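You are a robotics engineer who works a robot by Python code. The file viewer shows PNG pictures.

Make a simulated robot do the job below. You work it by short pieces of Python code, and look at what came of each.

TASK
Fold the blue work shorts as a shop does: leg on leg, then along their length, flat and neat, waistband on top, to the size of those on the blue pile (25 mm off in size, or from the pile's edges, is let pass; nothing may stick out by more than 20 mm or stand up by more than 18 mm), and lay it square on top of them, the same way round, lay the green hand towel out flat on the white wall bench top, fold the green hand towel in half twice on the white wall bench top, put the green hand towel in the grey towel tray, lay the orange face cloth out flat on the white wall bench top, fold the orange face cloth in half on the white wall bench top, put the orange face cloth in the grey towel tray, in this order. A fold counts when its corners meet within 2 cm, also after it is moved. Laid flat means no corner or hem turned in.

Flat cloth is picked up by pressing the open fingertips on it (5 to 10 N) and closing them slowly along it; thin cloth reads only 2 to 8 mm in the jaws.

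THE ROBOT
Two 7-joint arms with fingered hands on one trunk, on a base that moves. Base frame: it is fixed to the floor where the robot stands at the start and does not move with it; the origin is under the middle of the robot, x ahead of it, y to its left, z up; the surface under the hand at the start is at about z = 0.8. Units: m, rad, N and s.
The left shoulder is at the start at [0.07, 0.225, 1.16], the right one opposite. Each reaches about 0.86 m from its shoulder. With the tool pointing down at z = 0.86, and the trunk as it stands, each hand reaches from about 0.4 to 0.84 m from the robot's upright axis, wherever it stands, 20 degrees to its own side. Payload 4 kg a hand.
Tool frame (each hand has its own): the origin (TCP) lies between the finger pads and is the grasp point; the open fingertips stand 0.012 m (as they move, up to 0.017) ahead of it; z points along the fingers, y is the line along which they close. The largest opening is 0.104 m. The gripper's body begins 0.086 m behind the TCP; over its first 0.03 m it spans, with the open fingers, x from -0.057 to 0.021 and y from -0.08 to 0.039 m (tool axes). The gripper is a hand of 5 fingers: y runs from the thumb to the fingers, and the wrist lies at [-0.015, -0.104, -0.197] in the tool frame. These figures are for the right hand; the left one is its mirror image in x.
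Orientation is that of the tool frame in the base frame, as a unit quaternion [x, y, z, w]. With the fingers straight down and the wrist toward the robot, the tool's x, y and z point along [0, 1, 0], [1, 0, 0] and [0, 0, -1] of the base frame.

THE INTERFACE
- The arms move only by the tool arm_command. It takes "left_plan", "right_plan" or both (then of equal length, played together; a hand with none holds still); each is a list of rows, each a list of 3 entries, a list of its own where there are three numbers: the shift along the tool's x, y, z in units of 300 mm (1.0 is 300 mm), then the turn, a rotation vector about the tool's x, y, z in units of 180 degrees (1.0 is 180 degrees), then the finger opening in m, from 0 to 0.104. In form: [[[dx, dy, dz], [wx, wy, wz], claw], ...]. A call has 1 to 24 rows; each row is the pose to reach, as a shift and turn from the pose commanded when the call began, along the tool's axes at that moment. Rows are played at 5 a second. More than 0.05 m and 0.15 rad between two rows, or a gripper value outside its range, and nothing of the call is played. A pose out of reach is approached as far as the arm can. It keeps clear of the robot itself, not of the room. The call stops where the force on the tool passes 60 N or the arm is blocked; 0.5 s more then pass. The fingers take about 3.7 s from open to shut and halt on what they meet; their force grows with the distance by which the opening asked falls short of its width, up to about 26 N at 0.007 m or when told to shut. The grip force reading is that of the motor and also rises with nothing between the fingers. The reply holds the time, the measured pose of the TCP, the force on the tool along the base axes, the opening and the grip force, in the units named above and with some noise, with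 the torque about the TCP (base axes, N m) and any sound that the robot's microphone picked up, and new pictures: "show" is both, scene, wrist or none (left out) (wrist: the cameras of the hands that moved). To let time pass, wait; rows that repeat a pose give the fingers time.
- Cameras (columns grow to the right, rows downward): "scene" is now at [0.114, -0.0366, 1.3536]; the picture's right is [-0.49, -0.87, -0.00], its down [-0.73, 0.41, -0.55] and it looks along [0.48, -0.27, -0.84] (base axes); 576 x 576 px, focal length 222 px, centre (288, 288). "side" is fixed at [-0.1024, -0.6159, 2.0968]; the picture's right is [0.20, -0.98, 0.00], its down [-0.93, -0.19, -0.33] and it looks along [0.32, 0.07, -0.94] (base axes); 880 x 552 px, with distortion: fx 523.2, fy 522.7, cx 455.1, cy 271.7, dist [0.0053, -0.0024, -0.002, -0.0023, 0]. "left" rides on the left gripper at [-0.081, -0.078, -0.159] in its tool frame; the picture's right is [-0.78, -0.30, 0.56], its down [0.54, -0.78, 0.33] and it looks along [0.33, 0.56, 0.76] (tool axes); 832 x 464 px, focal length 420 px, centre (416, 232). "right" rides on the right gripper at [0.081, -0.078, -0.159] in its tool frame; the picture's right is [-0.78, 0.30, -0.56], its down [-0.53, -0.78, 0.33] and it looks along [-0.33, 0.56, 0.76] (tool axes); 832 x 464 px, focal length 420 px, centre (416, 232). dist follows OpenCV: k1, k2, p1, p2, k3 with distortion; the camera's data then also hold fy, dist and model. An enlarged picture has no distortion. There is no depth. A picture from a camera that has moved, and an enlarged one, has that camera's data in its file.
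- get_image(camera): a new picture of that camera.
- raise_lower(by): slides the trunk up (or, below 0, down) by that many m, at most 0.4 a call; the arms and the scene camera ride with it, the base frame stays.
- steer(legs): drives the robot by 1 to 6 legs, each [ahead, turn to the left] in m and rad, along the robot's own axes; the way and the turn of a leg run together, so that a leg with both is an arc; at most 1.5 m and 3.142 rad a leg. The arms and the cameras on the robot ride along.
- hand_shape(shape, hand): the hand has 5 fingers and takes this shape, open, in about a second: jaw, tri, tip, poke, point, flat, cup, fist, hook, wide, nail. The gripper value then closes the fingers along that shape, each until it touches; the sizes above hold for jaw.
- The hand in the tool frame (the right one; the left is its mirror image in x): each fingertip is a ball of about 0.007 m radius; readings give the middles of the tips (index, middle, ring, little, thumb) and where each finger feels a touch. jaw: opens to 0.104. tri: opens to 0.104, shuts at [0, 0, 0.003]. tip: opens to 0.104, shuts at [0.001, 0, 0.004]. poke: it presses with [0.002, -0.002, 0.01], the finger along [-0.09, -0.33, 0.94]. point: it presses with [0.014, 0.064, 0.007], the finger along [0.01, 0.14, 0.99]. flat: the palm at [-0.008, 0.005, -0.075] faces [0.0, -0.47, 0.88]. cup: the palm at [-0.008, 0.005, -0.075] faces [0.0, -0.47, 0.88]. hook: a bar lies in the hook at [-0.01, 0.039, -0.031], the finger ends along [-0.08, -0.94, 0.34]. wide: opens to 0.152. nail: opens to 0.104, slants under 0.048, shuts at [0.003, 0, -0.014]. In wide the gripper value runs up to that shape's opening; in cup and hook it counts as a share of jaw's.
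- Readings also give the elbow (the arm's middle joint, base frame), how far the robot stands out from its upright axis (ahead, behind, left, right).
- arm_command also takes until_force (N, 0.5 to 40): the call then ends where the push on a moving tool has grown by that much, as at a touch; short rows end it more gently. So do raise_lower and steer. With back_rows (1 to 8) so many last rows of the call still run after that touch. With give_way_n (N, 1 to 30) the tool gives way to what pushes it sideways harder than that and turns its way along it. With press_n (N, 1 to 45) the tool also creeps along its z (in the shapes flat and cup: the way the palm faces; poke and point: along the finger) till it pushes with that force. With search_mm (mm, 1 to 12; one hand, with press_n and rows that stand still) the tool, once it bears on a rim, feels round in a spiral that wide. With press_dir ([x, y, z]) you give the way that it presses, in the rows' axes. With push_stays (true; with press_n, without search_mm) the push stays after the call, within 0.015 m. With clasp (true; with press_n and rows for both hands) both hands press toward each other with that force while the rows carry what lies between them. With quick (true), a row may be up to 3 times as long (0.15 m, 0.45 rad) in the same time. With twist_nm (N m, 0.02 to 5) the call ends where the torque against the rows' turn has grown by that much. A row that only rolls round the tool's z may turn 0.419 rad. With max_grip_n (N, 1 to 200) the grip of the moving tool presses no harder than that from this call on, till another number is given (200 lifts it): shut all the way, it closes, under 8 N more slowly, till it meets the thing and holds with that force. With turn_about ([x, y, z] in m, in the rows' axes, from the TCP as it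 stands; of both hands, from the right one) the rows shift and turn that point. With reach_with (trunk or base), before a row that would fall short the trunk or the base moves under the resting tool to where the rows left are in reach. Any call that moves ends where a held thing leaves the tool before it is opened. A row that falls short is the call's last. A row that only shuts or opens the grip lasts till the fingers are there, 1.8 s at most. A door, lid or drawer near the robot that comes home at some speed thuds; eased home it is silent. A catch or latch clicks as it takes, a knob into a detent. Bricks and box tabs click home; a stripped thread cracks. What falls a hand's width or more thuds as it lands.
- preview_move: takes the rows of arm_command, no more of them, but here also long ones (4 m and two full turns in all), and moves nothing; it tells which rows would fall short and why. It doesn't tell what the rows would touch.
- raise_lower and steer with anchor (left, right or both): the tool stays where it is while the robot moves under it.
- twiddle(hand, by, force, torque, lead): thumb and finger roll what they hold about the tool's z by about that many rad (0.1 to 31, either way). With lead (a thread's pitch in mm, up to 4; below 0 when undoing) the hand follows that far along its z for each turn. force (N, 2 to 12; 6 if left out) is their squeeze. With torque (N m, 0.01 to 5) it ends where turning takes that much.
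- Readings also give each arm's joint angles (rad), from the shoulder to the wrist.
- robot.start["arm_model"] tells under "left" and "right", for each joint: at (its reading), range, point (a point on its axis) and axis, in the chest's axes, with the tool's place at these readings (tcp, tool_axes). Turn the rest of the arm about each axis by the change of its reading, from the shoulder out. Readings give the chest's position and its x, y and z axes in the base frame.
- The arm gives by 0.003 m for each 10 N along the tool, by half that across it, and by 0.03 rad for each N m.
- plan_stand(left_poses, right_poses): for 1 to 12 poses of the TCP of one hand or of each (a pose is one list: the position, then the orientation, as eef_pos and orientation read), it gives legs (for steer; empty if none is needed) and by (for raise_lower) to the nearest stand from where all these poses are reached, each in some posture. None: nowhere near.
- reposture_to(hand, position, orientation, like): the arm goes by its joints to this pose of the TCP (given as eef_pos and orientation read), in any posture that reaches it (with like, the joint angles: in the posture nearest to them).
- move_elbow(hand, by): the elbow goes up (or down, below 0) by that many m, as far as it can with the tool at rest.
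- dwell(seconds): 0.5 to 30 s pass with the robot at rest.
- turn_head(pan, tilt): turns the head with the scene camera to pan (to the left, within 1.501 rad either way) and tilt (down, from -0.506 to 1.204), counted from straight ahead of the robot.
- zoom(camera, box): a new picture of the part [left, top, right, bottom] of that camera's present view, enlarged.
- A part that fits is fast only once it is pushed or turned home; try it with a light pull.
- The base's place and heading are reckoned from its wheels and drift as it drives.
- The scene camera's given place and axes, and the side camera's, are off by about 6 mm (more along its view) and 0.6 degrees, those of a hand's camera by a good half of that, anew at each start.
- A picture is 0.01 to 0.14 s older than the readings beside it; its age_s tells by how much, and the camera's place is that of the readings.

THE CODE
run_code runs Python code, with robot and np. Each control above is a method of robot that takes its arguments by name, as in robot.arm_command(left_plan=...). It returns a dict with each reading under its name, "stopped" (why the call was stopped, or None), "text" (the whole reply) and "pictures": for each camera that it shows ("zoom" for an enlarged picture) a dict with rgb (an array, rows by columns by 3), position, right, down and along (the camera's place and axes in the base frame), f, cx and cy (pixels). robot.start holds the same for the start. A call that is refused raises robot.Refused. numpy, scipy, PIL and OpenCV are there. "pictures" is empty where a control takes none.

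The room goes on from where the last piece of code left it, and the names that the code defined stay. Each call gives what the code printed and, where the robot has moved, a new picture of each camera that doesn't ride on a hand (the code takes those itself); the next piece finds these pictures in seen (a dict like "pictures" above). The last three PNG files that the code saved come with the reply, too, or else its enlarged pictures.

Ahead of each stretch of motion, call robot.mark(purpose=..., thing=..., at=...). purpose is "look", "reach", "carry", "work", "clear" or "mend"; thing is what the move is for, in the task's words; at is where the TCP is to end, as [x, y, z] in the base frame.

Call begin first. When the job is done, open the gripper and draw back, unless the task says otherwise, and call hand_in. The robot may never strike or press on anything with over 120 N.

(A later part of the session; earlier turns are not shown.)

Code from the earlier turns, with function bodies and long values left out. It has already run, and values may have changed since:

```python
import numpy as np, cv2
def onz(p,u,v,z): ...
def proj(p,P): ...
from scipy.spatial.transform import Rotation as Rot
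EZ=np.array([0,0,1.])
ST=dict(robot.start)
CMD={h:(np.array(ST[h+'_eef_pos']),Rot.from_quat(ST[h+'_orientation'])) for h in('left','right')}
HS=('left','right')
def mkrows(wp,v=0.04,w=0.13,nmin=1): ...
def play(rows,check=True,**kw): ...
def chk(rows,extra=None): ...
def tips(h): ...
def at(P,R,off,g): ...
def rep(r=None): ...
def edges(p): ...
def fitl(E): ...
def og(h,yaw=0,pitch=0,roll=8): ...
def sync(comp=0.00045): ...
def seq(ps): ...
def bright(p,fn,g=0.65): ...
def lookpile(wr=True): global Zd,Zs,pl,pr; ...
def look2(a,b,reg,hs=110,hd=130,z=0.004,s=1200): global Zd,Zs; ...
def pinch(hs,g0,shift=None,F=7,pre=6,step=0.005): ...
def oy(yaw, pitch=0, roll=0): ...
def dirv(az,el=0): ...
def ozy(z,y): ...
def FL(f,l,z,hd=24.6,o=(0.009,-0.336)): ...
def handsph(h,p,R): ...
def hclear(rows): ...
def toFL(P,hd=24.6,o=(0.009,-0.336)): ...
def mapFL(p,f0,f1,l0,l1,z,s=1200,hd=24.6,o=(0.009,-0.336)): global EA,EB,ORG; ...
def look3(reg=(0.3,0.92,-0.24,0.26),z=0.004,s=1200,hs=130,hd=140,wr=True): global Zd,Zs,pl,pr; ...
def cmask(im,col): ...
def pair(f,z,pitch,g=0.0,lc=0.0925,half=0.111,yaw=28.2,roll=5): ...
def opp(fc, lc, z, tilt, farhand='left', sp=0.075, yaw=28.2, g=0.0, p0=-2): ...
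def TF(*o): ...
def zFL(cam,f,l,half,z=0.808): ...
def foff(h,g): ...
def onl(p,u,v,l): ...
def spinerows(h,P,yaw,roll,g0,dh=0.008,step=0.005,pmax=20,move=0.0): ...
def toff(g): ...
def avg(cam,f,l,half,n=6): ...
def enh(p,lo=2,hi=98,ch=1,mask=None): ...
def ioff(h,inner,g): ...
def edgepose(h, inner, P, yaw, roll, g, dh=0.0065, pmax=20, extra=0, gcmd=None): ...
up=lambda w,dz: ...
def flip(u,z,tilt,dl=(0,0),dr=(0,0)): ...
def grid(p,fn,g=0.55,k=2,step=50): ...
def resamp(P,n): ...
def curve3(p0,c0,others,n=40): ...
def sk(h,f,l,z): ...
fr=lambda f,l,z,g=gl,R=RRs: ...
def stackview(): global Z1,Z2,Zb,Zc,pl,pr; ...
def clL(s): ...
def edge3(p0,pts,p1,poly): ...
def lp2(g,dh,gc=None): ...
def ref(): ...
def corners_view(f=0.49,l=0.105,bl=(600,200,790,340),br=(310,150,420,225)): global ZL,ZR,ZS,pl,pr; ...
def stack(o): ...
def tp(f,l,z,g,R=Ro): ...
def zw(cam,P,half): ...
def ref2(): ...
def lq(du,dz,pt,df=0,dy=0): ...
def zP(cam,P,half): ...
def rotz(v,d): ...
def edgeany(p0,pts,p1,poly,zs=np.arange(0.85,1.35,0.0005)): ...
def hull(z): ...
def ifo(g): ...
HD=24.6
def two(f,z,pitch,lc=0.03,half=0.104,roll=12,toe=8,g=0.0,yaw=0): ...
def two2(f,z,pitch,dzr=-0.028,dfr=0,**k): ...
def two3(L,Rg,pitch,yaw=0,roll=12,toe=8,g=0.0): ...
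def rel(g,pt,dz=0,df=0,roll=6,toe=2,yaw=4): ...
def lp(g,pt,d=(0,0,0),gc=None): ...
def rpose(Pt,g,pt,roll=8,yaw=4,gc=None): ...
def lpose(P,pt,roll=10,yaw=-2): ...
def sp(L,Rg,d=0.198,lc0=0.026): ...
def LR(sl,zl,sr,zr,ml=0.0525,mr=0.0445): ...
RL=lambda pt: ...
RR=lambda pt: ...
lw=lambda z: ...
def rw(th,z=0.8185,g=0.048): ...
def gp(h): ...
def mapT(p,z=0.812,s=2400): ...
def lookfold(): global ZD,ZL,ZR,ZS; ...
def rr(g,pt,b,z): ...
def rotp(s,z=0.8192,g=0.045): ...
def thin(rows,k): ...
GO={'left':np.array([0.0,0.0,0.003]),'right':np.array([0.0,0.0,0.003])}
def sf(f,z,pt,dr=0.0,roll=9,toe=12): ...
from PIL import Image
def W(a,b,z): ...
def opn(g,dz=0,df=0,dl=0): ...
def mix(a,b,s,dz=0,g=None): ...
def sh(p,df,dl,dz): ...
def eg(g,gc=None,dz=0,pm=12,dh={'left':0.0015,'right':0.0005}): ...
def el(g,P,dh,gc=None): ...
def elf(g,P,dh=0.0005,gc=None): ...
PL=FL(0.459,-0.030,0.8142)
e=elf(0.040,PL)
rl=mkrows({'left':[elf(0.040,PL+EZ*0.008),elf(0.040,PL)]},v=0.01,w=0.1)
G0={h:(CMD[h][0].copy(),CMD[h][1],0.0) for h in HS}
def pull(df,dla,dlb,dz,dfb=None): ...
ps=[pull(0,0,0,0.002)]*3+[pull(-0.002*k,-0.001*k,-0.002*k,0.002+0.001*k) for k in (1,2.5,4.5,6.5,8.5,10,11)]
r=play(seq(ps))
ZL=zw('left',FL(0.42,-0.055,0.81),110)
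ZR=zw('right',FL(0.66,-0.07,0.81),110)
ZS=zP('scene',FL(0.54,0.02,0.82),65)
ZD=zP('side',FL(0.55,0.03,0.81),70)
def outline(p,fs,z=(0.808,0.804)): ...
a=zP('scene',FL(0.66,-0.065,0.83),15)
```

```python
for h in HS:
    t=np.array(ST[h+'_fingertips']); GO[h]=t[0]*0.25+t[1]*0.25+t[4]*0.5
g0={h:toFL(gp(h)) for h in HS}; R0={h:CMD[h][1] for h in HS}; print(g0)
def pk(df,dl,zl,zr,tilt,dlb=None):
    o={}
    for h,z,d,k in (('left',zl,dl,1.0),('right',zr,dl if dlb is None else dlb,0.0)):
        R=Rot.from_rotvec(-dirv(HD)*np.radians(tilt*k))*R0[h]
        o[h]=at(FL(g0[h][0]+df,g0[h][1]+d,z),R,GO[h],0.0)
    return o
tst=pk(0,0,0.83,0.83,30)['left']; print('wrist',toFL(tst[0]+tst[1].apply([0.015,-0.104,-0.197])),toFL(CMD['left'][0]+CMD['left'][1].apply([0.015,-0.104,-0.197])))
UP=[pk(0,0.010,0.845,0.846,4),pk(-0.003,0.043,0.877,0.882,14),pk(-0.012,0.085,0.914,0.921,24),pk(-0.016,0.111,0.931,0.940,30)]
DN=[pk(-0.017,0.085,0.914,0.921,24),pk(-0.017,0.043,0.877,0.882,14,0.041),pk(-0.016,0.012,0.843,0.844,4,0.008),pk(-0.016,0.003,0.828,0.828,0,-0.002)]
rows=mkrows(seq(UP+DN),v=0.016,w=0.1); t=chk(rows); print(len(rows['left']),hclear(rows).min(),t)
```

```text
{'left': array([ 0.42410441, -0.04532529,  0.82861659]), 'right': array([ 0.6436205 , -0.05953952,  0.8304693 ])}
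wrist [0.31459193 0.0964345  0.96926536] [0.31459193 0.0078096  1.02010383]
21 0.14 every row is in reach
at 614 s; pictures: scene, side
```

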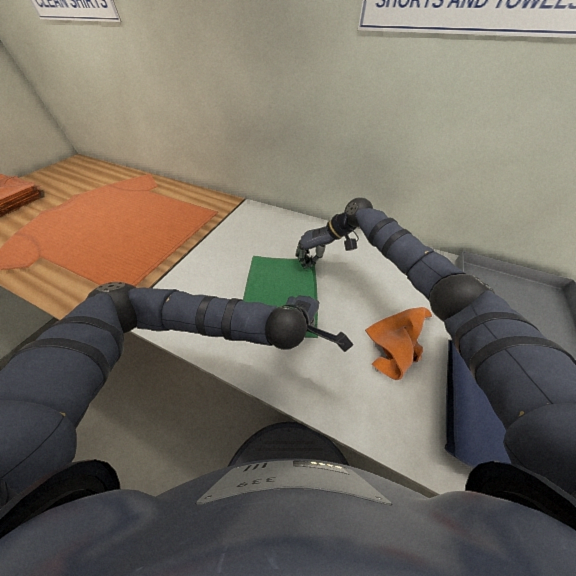

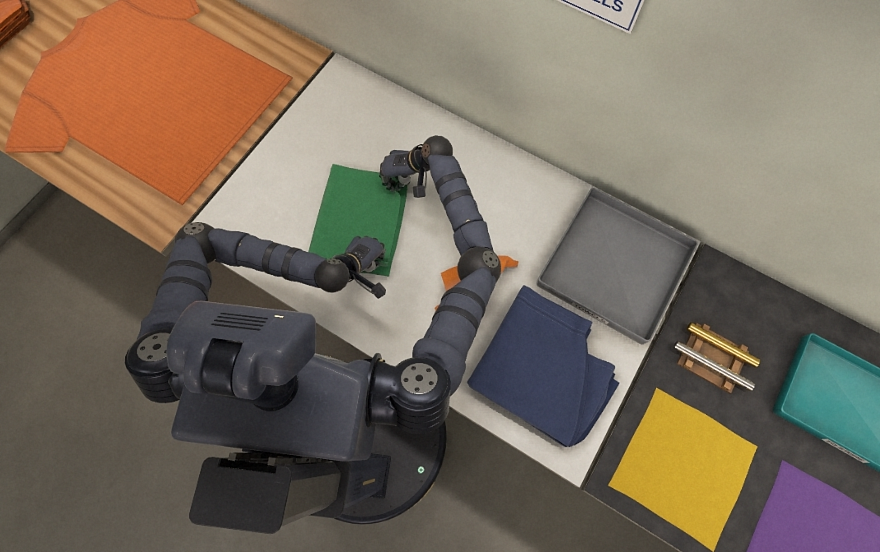

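```python
robot.mark(purpose='mend',thing='green hand towel',at=DN[-1]['right'][0].tolist())
r=play(rows); rep(r)
ZL=zw('left',FL(0.41,-0.055,0.81),110); ZR=zw('right',FL(0.65,-0.07,0.81),110); bright({'rgb':np.vstack([ZL['rgb'],ZR['rgb']])},'/tmp/a.png',0.6)
ZS=zP('scene',FL(0.54,0.02,0.82),65); bright(ZS,'/tmp/b.png',0.6)
ZD=zP('side',FL(0.55,0.03,0.81),70); Image.fromarray(mapFL(ZD,0.36,0.76,-0.16,0.20,0.808,2200)).save('/tmp/c.png')
print(outline(ZS,[0.54,0.58,0.62])); print(outline(ZD,[0.44,0.48,0.54,0.58,0.62]))
```

```text
left [ 0.3924 -0.2075  0.8302] F [ 0.1  0.5 -0.1] open 0.0049 gf 26.7 q [ 1.1   0.34 -1.65  2.14  0.36 -1.53  1.45]
right [ 0.6071 -0.1331  0.8308] F [-1.1  0.9  1.5] open 0.0011 gf 26.6 q [ 1.08  0.35 -1.03  1.01  1.6  -1.2  -1.04]
t 618.8 stopped None chest [ 0.01  -0.336  1.162] hd 24.6
[[ 0.54    0.1369 -0.0868  0.2237]
 [ 0.58    0.136  -0.0871  0.2231]
 [ 0.62    0.1333 -0.0856  0.2189]]
[[ 0.44    0.1408 -0.0826  0.2234]
 [ 0.48    0.1393 -0.0862  0.2255]
 [ 0.54    0.1357 -0.0886  0.2243]
 [ 0.58    0.1351 -0.0892  0.2243]
 [ 0.62    0.1327 -0.088   0.2207]]
at 619 s; pictures: scene, side, a.png, b.png, c.png
```

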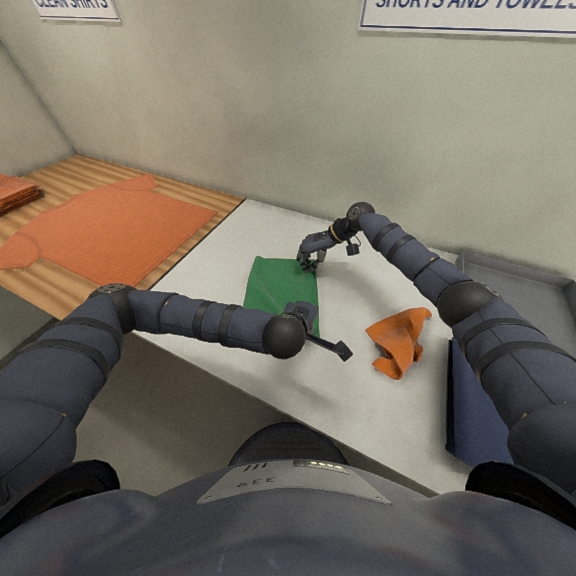

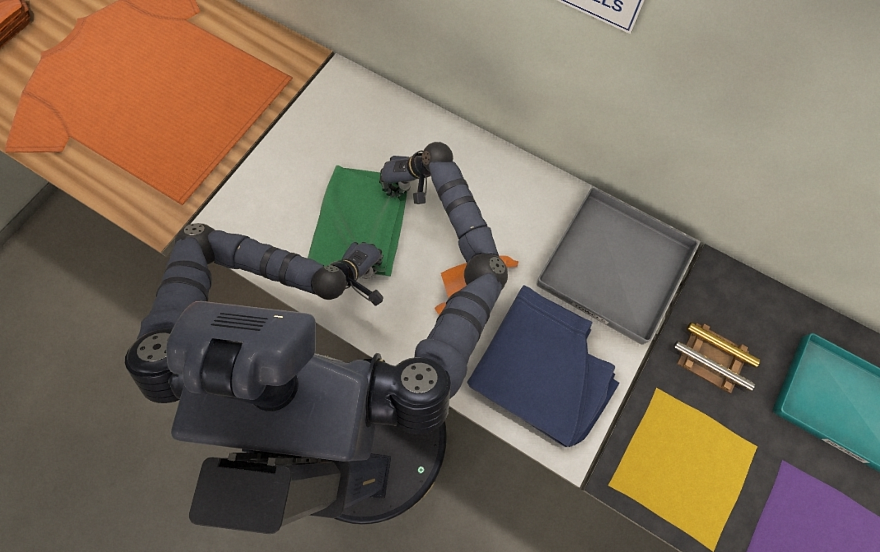

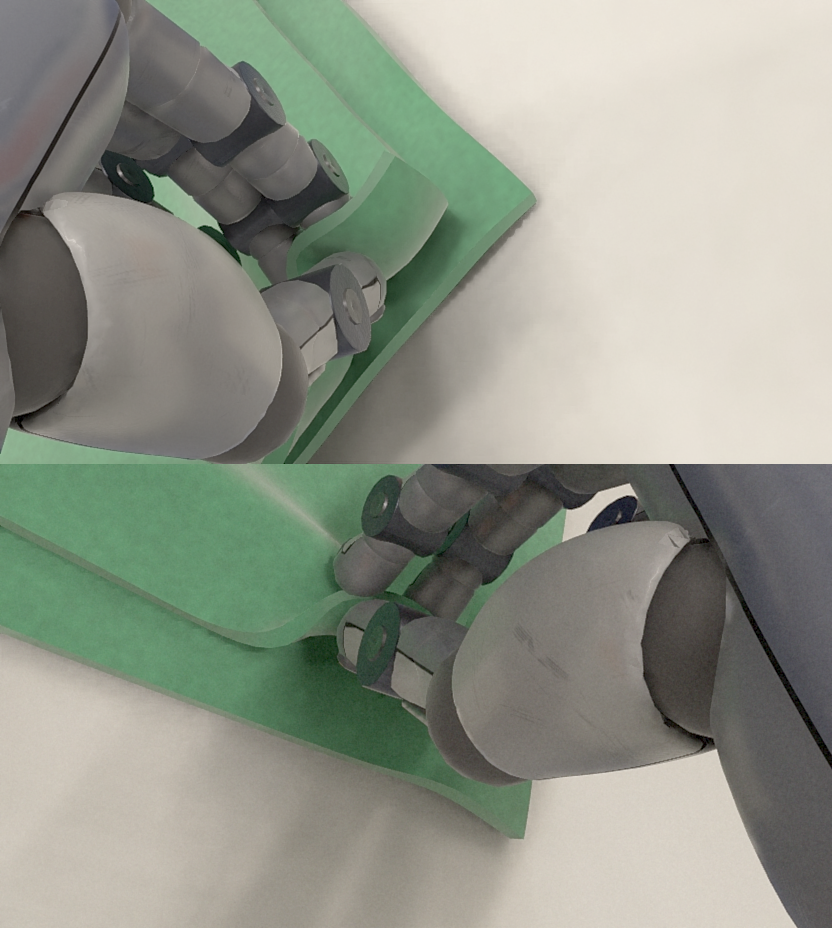

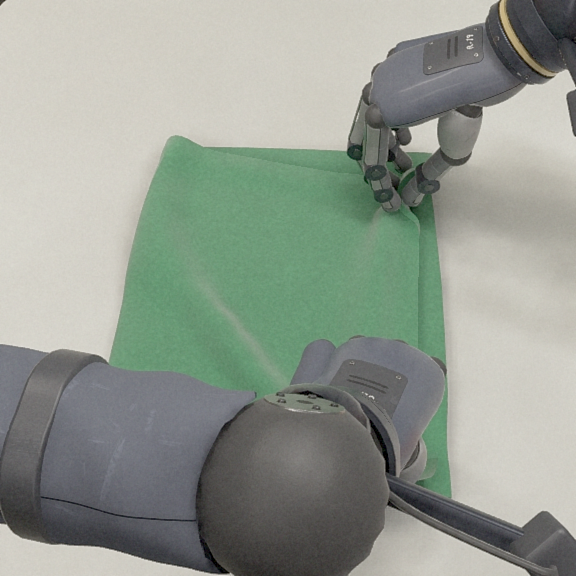

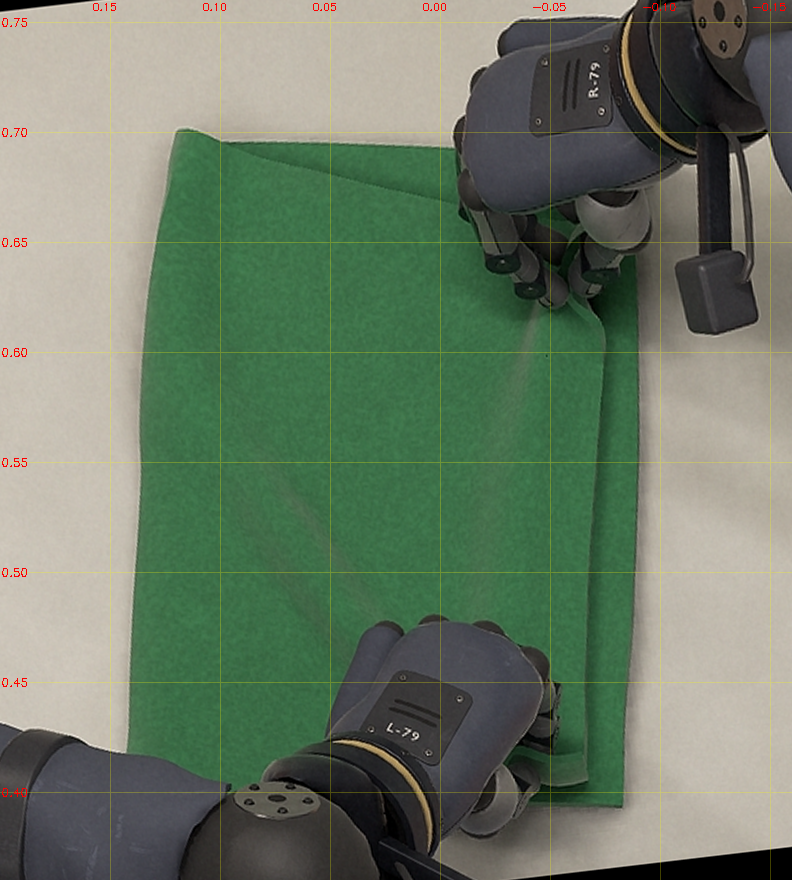

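```python
ps=[pk(-0.014,-0.002,0.828,0.828,0,-0.009),pk(-0.012,-0.005,0.826,0.826,0,-0.014)]
for p in ps: p['right']=(p['right'][0]+dirv(HD)*0.003,p['right'][1],0.0)
rows=mkrows(seq(ps),v=0.004,w=0.1)
r=play(rows); rep(r)
def look4():
    global ZL,ZR,ZS,ZD
    ZL=zw('left',FL(0.41,-0.055,0.81),110); ZR=zw('right',FL(0.65,-0.07,0.81),110); bright({'rgb':np.vstack([ZL['rgb'],ZR['rgb']])},'/tmp/a.png',0.6)
    ZS=zP('scene',FL(0.54,0.02,0.82),65); bright(ZS,'/tmp/b.png',0.6)
    ZD=zP('side',FL(0.55,0.03,0.81),70); Image.fromarray(mapFL(ZD,0.36,0.76,-0.16,0.20,0.808,2200)).save('/tmp/c.png')
    print(outline(ZS,[0.54,0.58,0.62])); print(outline(ZD,[0.44,0.48,0.54,0.58,0.62]))
look4()
```

```text
left [ 0.4001 -0.213   0.828 ] F [-0.5  1.5  0.3] open 0.0049 gf 26.0 q [ 1.09  0.32 -1.64  2.11  0.36 -1.52  1.44]
right [ 0.6183 -0.1409  0.8287] F [-2.4  1.   1.6] open 0.0011 gf 25.9 q [ 1.09  0.35 -1.02  0.96  1.61 -1.22 -1.09]
t 620.1 stopped None chest [ 0.01  -0.336  1.162] hd 24.6
[[ 0.54    0.136  -0.0898  0.2258]
 [ 0.58    0.1336 -0.0895  0.2231]
 [ 0.62    0.1297 -0.0889  0.2186]]
[[ 0.44    0.1351 -0.0889  0.224 ]
 [ 0.48    0.1351 -0.091   0.2261]
 [ 0.54    0.1348 -0.0916  0.2264]
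 [ 0.58    0.1339 -0.0919  0.2258]
 [ 0.62    0.1297 -0.0901  0.2198]]
at 620 s; pictures: scene, side, a.png, b.png, c.png
```

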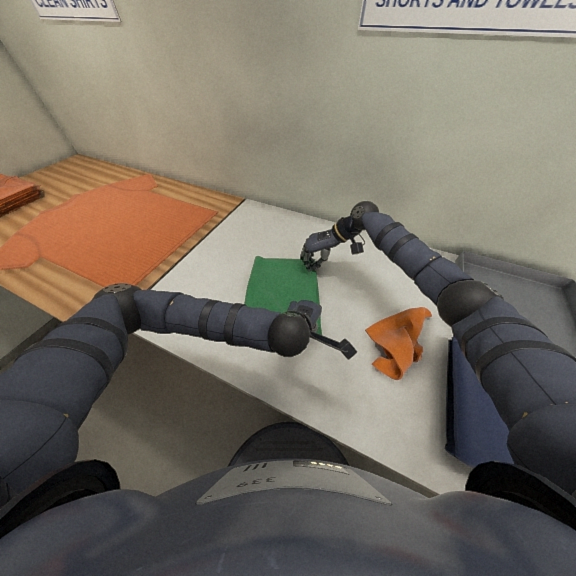

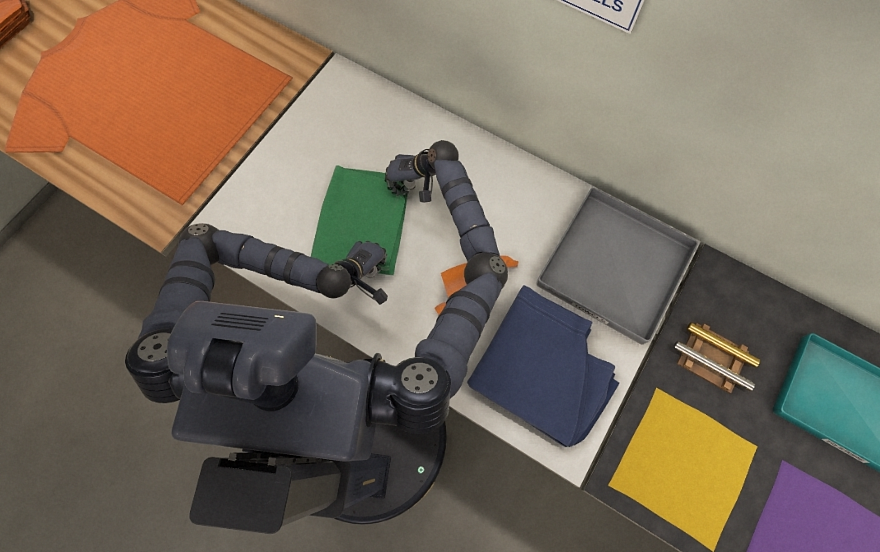

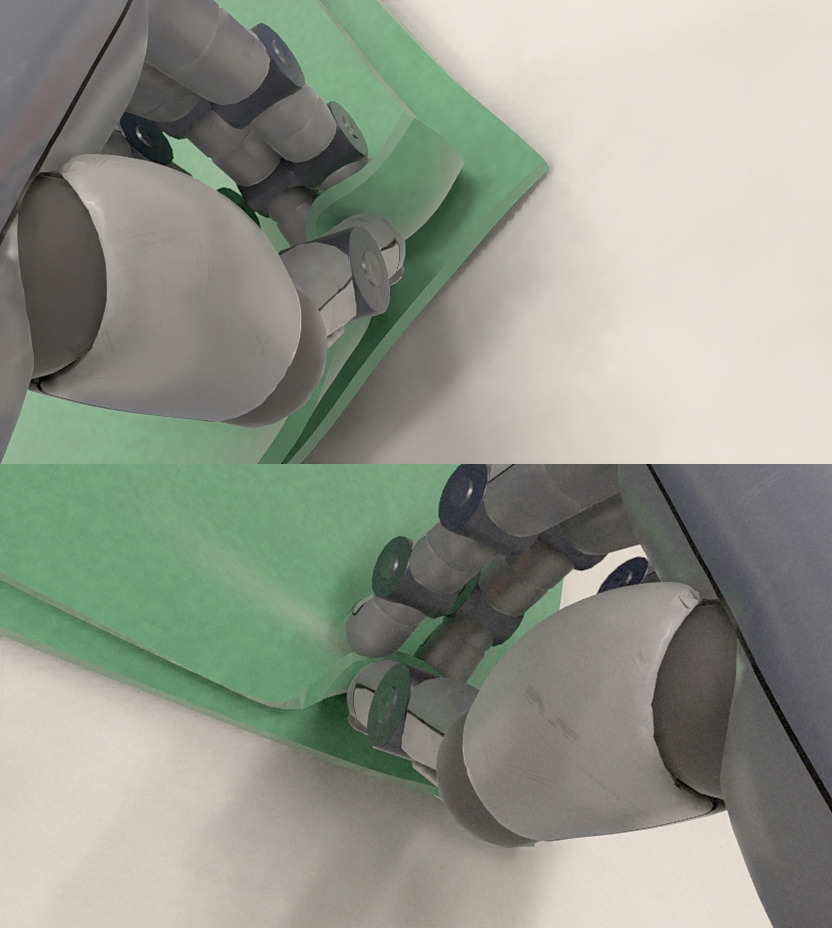

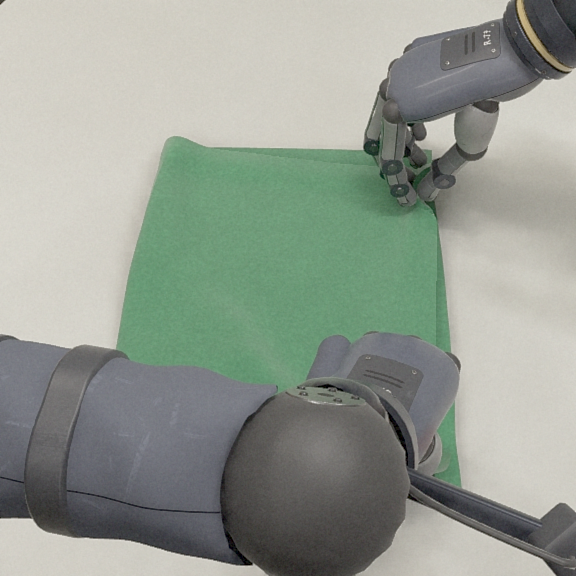

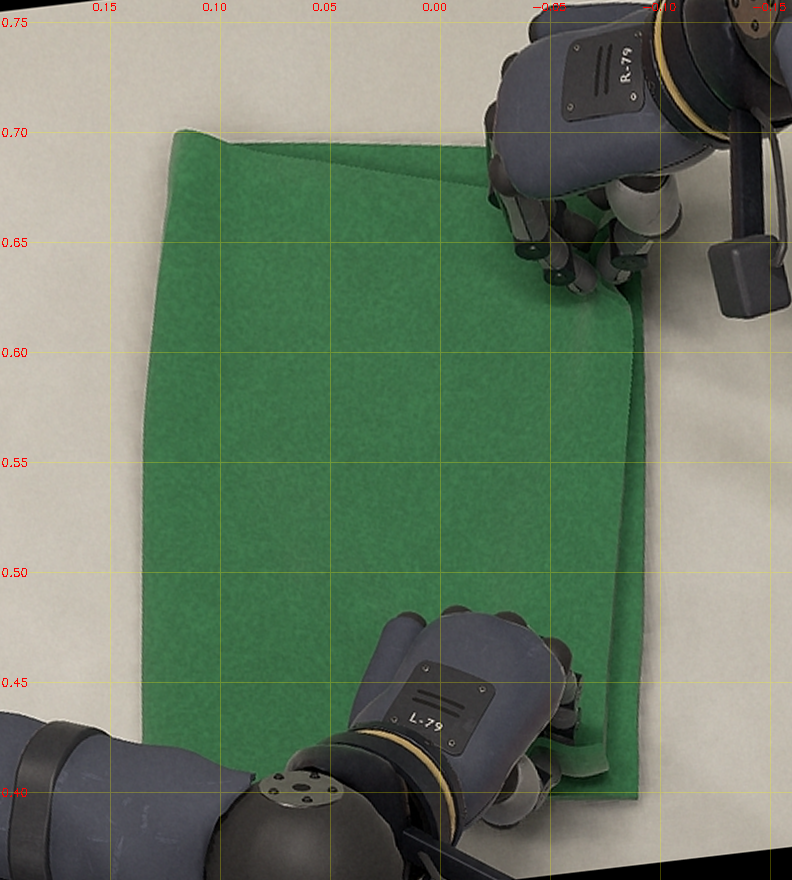

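```python
def pk2(df,dl,zl,zr,tilt,dlb):
    p=pk(df,dl,zl,zr,tilt,dlb); p['right']=(p['right'][0]+dirv(HD)*0.003,p['right'][1],0.0); return p
UP=[pk2(-0.012,0.004,0.845,0.845,4,-0.003),pk2(-0.011,0.034,0.880,0.881,14,0.033),pk2(-0.010,0.072,0.917,0.919,24,0.077),pk2(-0.010,0.097,0.935,0.938,30,0.104)]
DN=[pk2(-0.010,0.072,0.917,0.919,24,0.077),pk2(-0.010,0.031,0.880,0.881,14,0.031),pk2(-0.010,0.0,0.843,0.843,4,-0.005),pk2(-0.010,-0.010,0.826,0.826,0,-0.015)]
rows=mkrows(seq(UP+DN),v=0.017,w=0.1); t=chk(rows); print(len(rows['left']),hclear(rows).min(),t)
assert 'every row' in t
r=play(rows); rep(r); look4()
```

```text
20 0.142 every row is in reach
left [ 0.4043 -0.2168  0.8281] F [0.6 1.4 0.5] open 0.0049 gf 26.0 q [ 1.09  0.3  -1.63  2.09  0.37 -1.52  1.43]
right [ 0.6206 -0.1414  0.8281] F [-0.8 -0.3  0.7] open 0.0011 gf 25.9 q [ 1.09  0.35 -1.02  0.95  1.61 -1.22 -1.1 ]
t 624.6 stopped None chest [ 0.01  -0.336  1.162] hd 24.6
[[ 0.54    0.1336 -0.0916  0.2252]
 [ 0.58    0.1309 -0.0907  0.2216]
 [ 0.62    0.1279 -0.0886  0.2165]]
[[ 0.44    0.1318 -0.0922  0.224 ]
 [ 0.48    0.133  -0.0937  0.2267]
 [ 0.54    0.1321 -0.0937  0.2258]
 [ 0.58    0.1303 -0.0934  0.2237]
 [ 0.62    0.1267 -0.0916  0.2183]]
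at 625 s; pictures: scene, side, a.png, b.png, c.png
```

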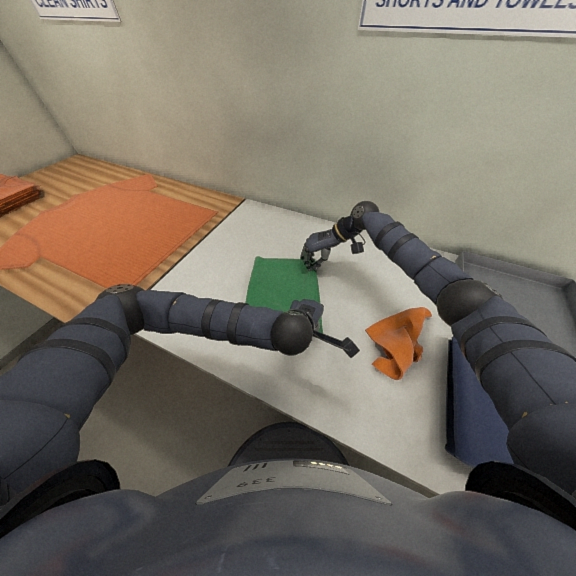

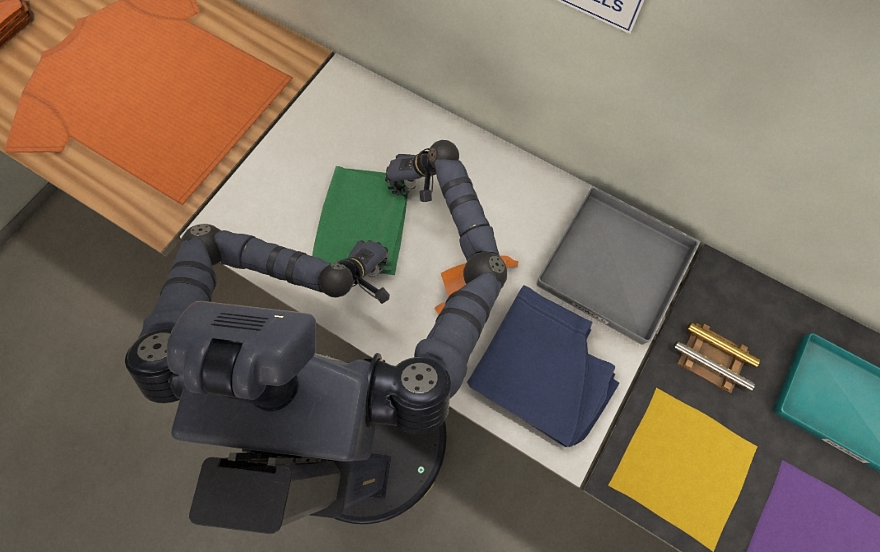

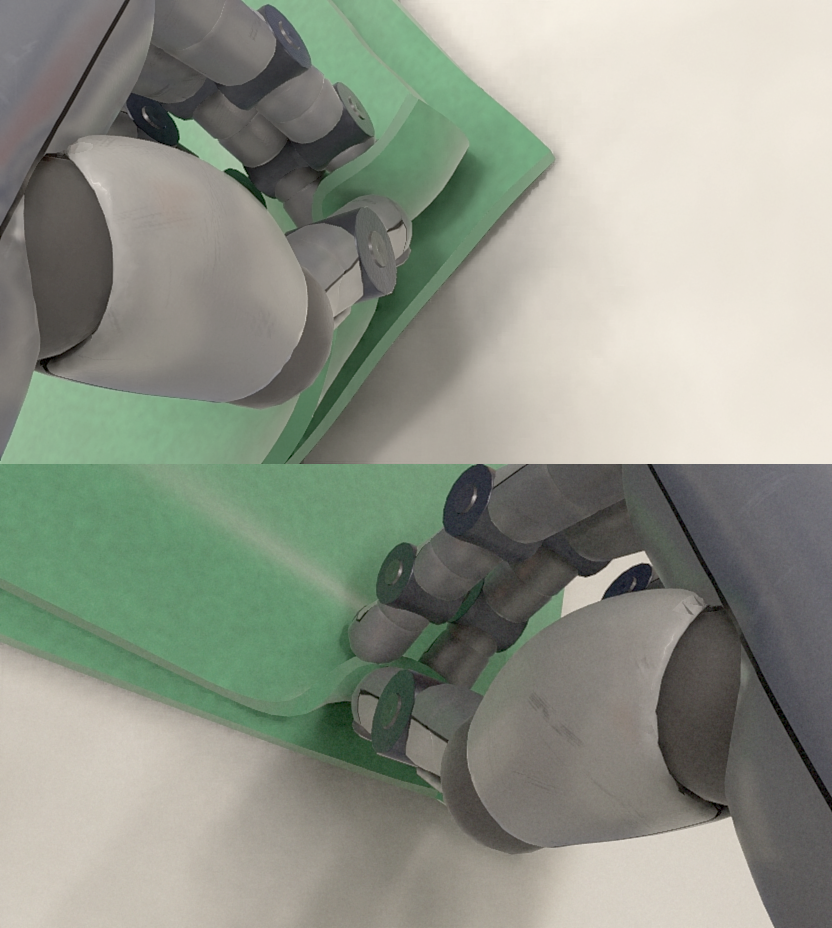

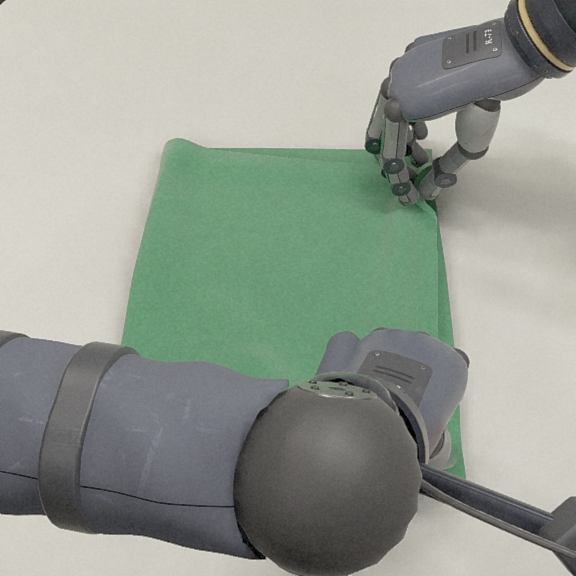

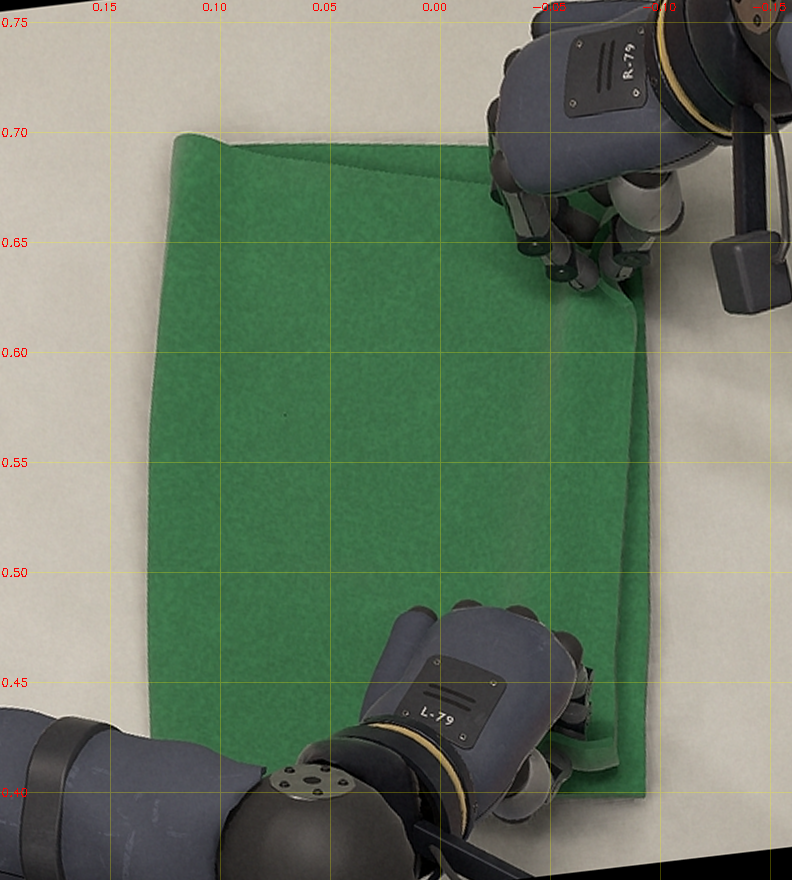

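```python
def opf(g,dz=0):
    o={}
    for h in HS:
        P0,R=CMD[h][:2]; T0=P0+R.apply(foff(h,0.003))
        o[h]=at(T0+EZ*dz,R,foff(h,g),g)
    return o
ps=[opf(g,dz=dz) for g,dz in ((0.006,-0.002),(0.012,-0.003),(0.018,-0.003),(0.024,-0.003),(0.030,-0.002),(0.036,0.0),(0.042,0.002),(0.048,0.006),(0.054,0.014))]
robot.mark(purpose='clear',thing='green hand towel',at=ps[-1]['right'][0].tolist())
r=play(seq(ps)); rep(r); look4()
```

```text
left [ 0.3791 -0.2192  0.8404] F [ 0.1  0.5 -1.1] open 0.0517 gf 0.0 q [ 1.09  0.31 -1.64  2.18  0.36 -1.6   1.47]
right [ 0.628  -0.1648  0.8413] F [-1.4  0.6 -1.1] open 0.0509 gf 0.0 q [ 1.09  0.4  -1.    1.    1.62 -1.26 -1.1 ]
t 627.4 stopped None chest [ 0.01  -0.336  1.162] hd 24.6
[[ 0.54    0.1333 -0.0913  0.2246]
 [ 0.58    0.1315 -0.0916  0.2231]
 [ 0.62    0.1276 -0.0964  0.224 ]]
[[ 0.44    0.1312 -0.0922  0.2234]
 [ 0.48    0.133  -0.0937  0.2267]
 [ 0.54    0.1327 -0.0937  0.2264]
 [ 0.58    0.1309 -0.0919  0.2228]
 [ 0.62    0.1276 -0.0967  0.2243]]
at 627 s; pictures: scene, side, a.png, b.png, c.png
```

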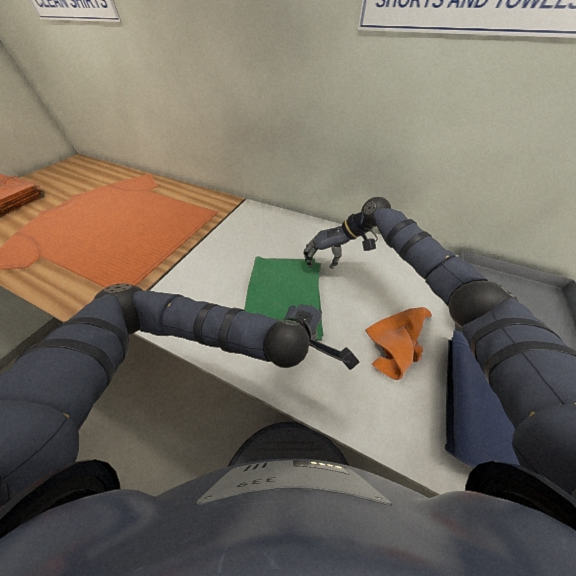

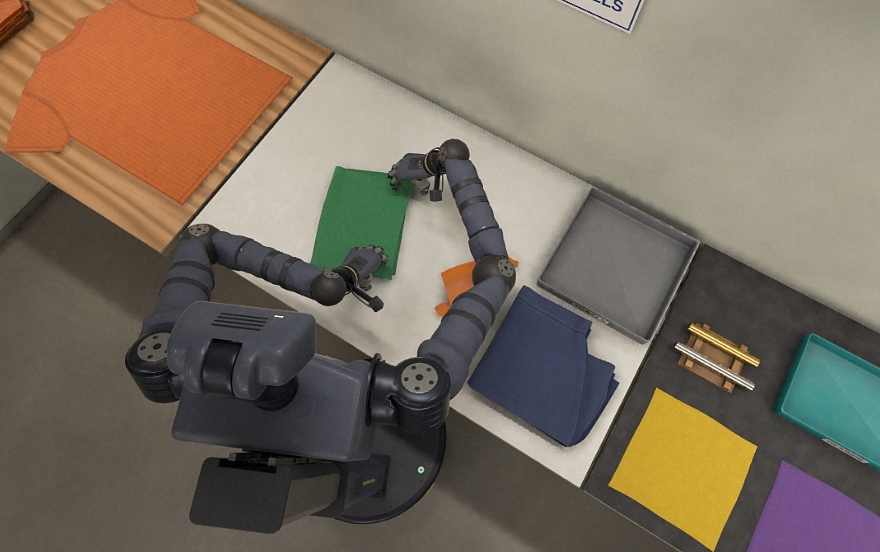

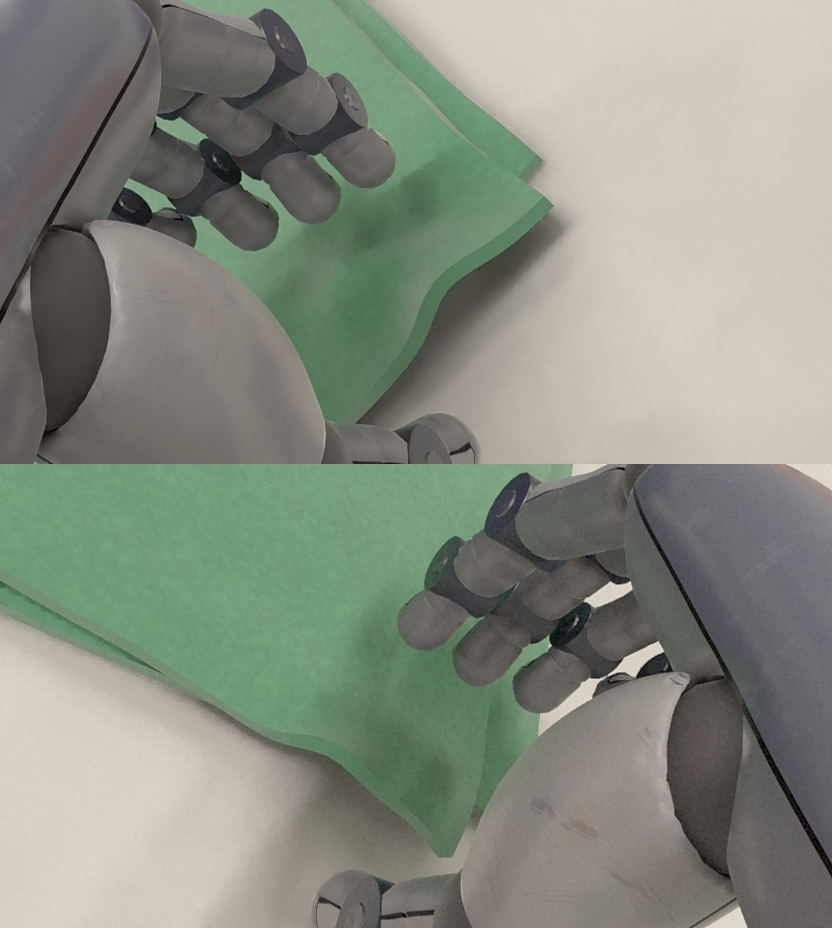

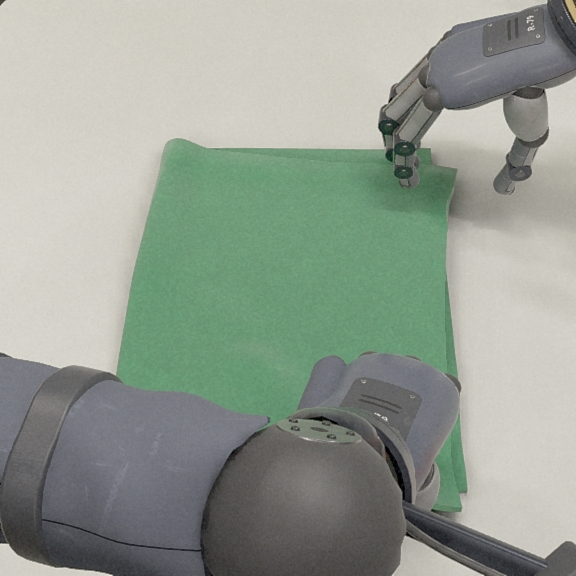

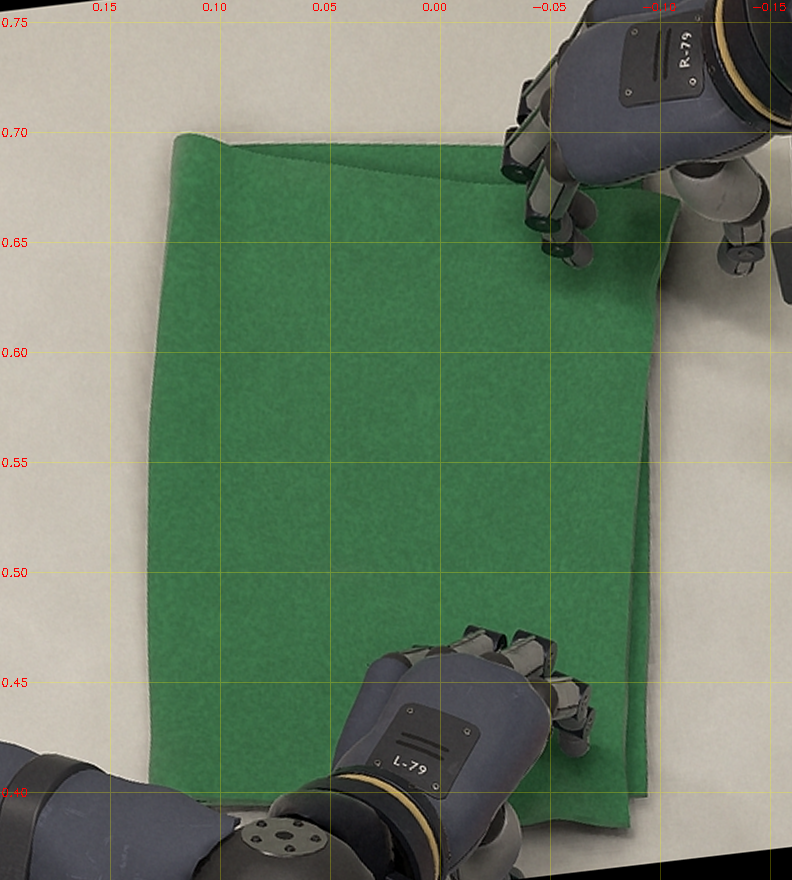

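```python
RO={'left':-9,'right':9}; YW={'left':HD-13,'right':HD+13}
PIN={'left':FL(0.648,0.091,0.8145),'right':FL(0.638,-0.066,0.8135)}
def eg(g,dh=0.005,gc=None,dz=0,pm=18): return {h:edgepose(h,'t',PIN[h]+EZ*dz,YW[h],RO[h],g,dh=dh,pmax=pm,gcmd=gc) for h in HS}
e1=eg(0.056,dz=0.028)
w1={'left':mix(CMD['left'],e1['left'],0.4,0.022),'right':mix(CMD['right'],e1['right'],0.5,0.012)}
w1['left']=(w1['left'][0]+dirv(HD+90)*0.04,w1['left'][1],0.054)
pre=mkrows(seq([w1,e1,eg(0.056,dz=0.005)]),v=0.03,w=0.12)
ex=seq([eg(0.054),eg(0.03),eg(0.008)])
t=chk(pre,ex); print(len(pre['left']),hclear(pre).min(),hclear(ex),t)
assert 'every row' in t and hclear(pre).min()>0.012
robot.mark(purpose='reach',thing='green hand towel',at=pre['right'][-1][0].tolist())
r=play(pre); rep(r)
for h in HS: print(h,np.array([toFL(t) for t in tips(h)]).round(4)[[0,1,2,4]].tolist())
ZL=zw('left',FL(0.68,0.09,0.81),110); ZR=zw('right',FL(0.675,-0.065,0.81),110); bright({'rgb':np.vstack([ZL['rgb'],ZR['rgb']])},'/tmp/a.png',0.6)
ZS=zP('scene',FL(0.54,0.02,0.82),70); bright(ZS,'/tmp/b.png',0.6)
```

```text
13 0.012 [0.012 0.016 0.015] every row is in reach
Traceback (most recent call last):
  File "code282", line 10, in <module>
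    assert 'every row' in t and hclear(pre).min()>0.012
           ^^^^^^^^^^^^^^^^^^^^^^^^^^^^^^^^^^^^^^^^^^^^
AssertionError
at 627 s; pictures: scene, side
```

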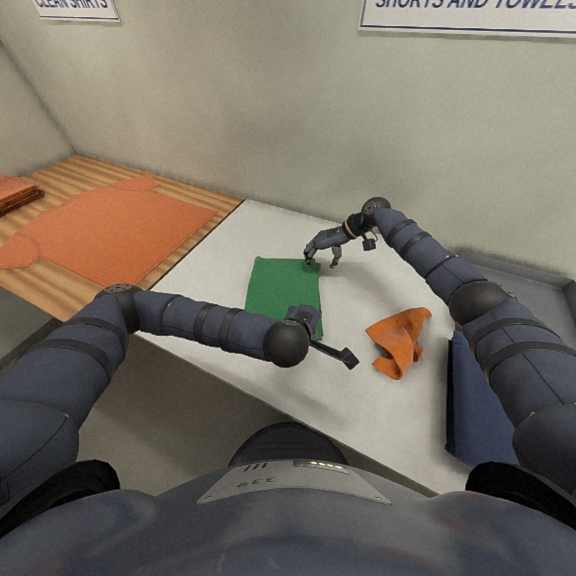

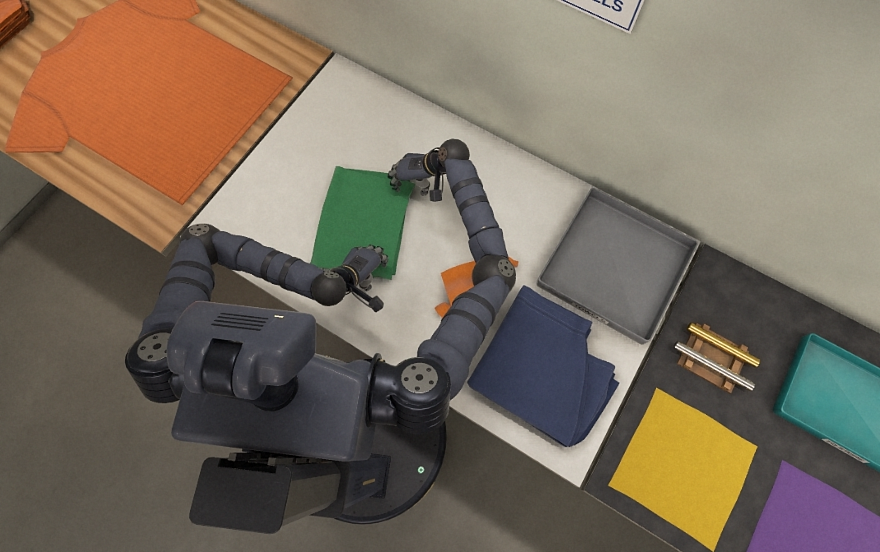

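```python
RO={'left':-10.5,'right':10.5}
e1=eg(0.056,dz=0.028)
w1={'left':mix(CMD['left'],e1['left'],0.4,0.022),'right':mix(CMD['right'],e1['right'],0.5,0.012)}
w1['left']=(w1['left'][0]+dirv(HD+90)*0.04,w1['left'][1],0.054)
pre=mkrows(seq([w1,e1,eg(0.056,dz=0.005)]),v=0.03,w=0.12)
ex=seq([eg(0.054),eg(0.03),eg(0.008)])
t=chk(pre,ex); print(len(pre['left']),hclear(pre).min(),hclear(ex),t)
assert 'every row' in t and hclear(pre).min()>0.012
robot.mark(purpose='reach',thing='green hand towel',at=pre['right'][-1][0].tolist())
r=play(pre); rep(r)
for h in HS: print(h,np.array([toFL(t) for t in tips(h)]).round(4)[[0,1,2,4]].tolist())
ZL=zw('left',FL(0.68,0.09,0.81),110); ZR=zw('right',FL(0.675,-0.065,0.81),110); bright({'rgb':np.vstack([ZL['rgb'],ZR['rgb']])},'/tmp/a.png',0.6)
ZS=zP('scene',FL(0.54,0.02,0.82),70); bright(ZS,'/tmp/b.png',0.6)
```

```text
13 0.021 [0.022 0.025 0.024] every row is in reach
left [0.596 0.024 0.82 ] F [-0.1  0.3  0.9] open 0.0543 gf 0.1 q [ 1.22  0.43 -1.41  1.17  1.09 -0.86  0.65]
right [ 0.6455 -0.1083  0.8195] F [-0.5 -0.1  2.9] open 0.0559 gf 0.1 q [ 1.07  0.36 -1.16  1.2   0.88 -1.    0.63]
t 630.5 stopped None chest [ 0.01  -0.336  1.162] hd 24.6
left [[0.715, 0.0687, 0.8158], [0.7186, 0.0855, 0.8121], [0.7235, 0.1013, 0.8109], [0.6495, 0.0904, 0.8193]]
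right [[0.7058, -0.0436, 0.8153], [0.7087, -0.0605, 0.811], [0.713, -0.0772, 0.8134], [0.6385, -0.0658, 0.8182]]
at 630 s; pictures: scene, side, a.png, b.png
```

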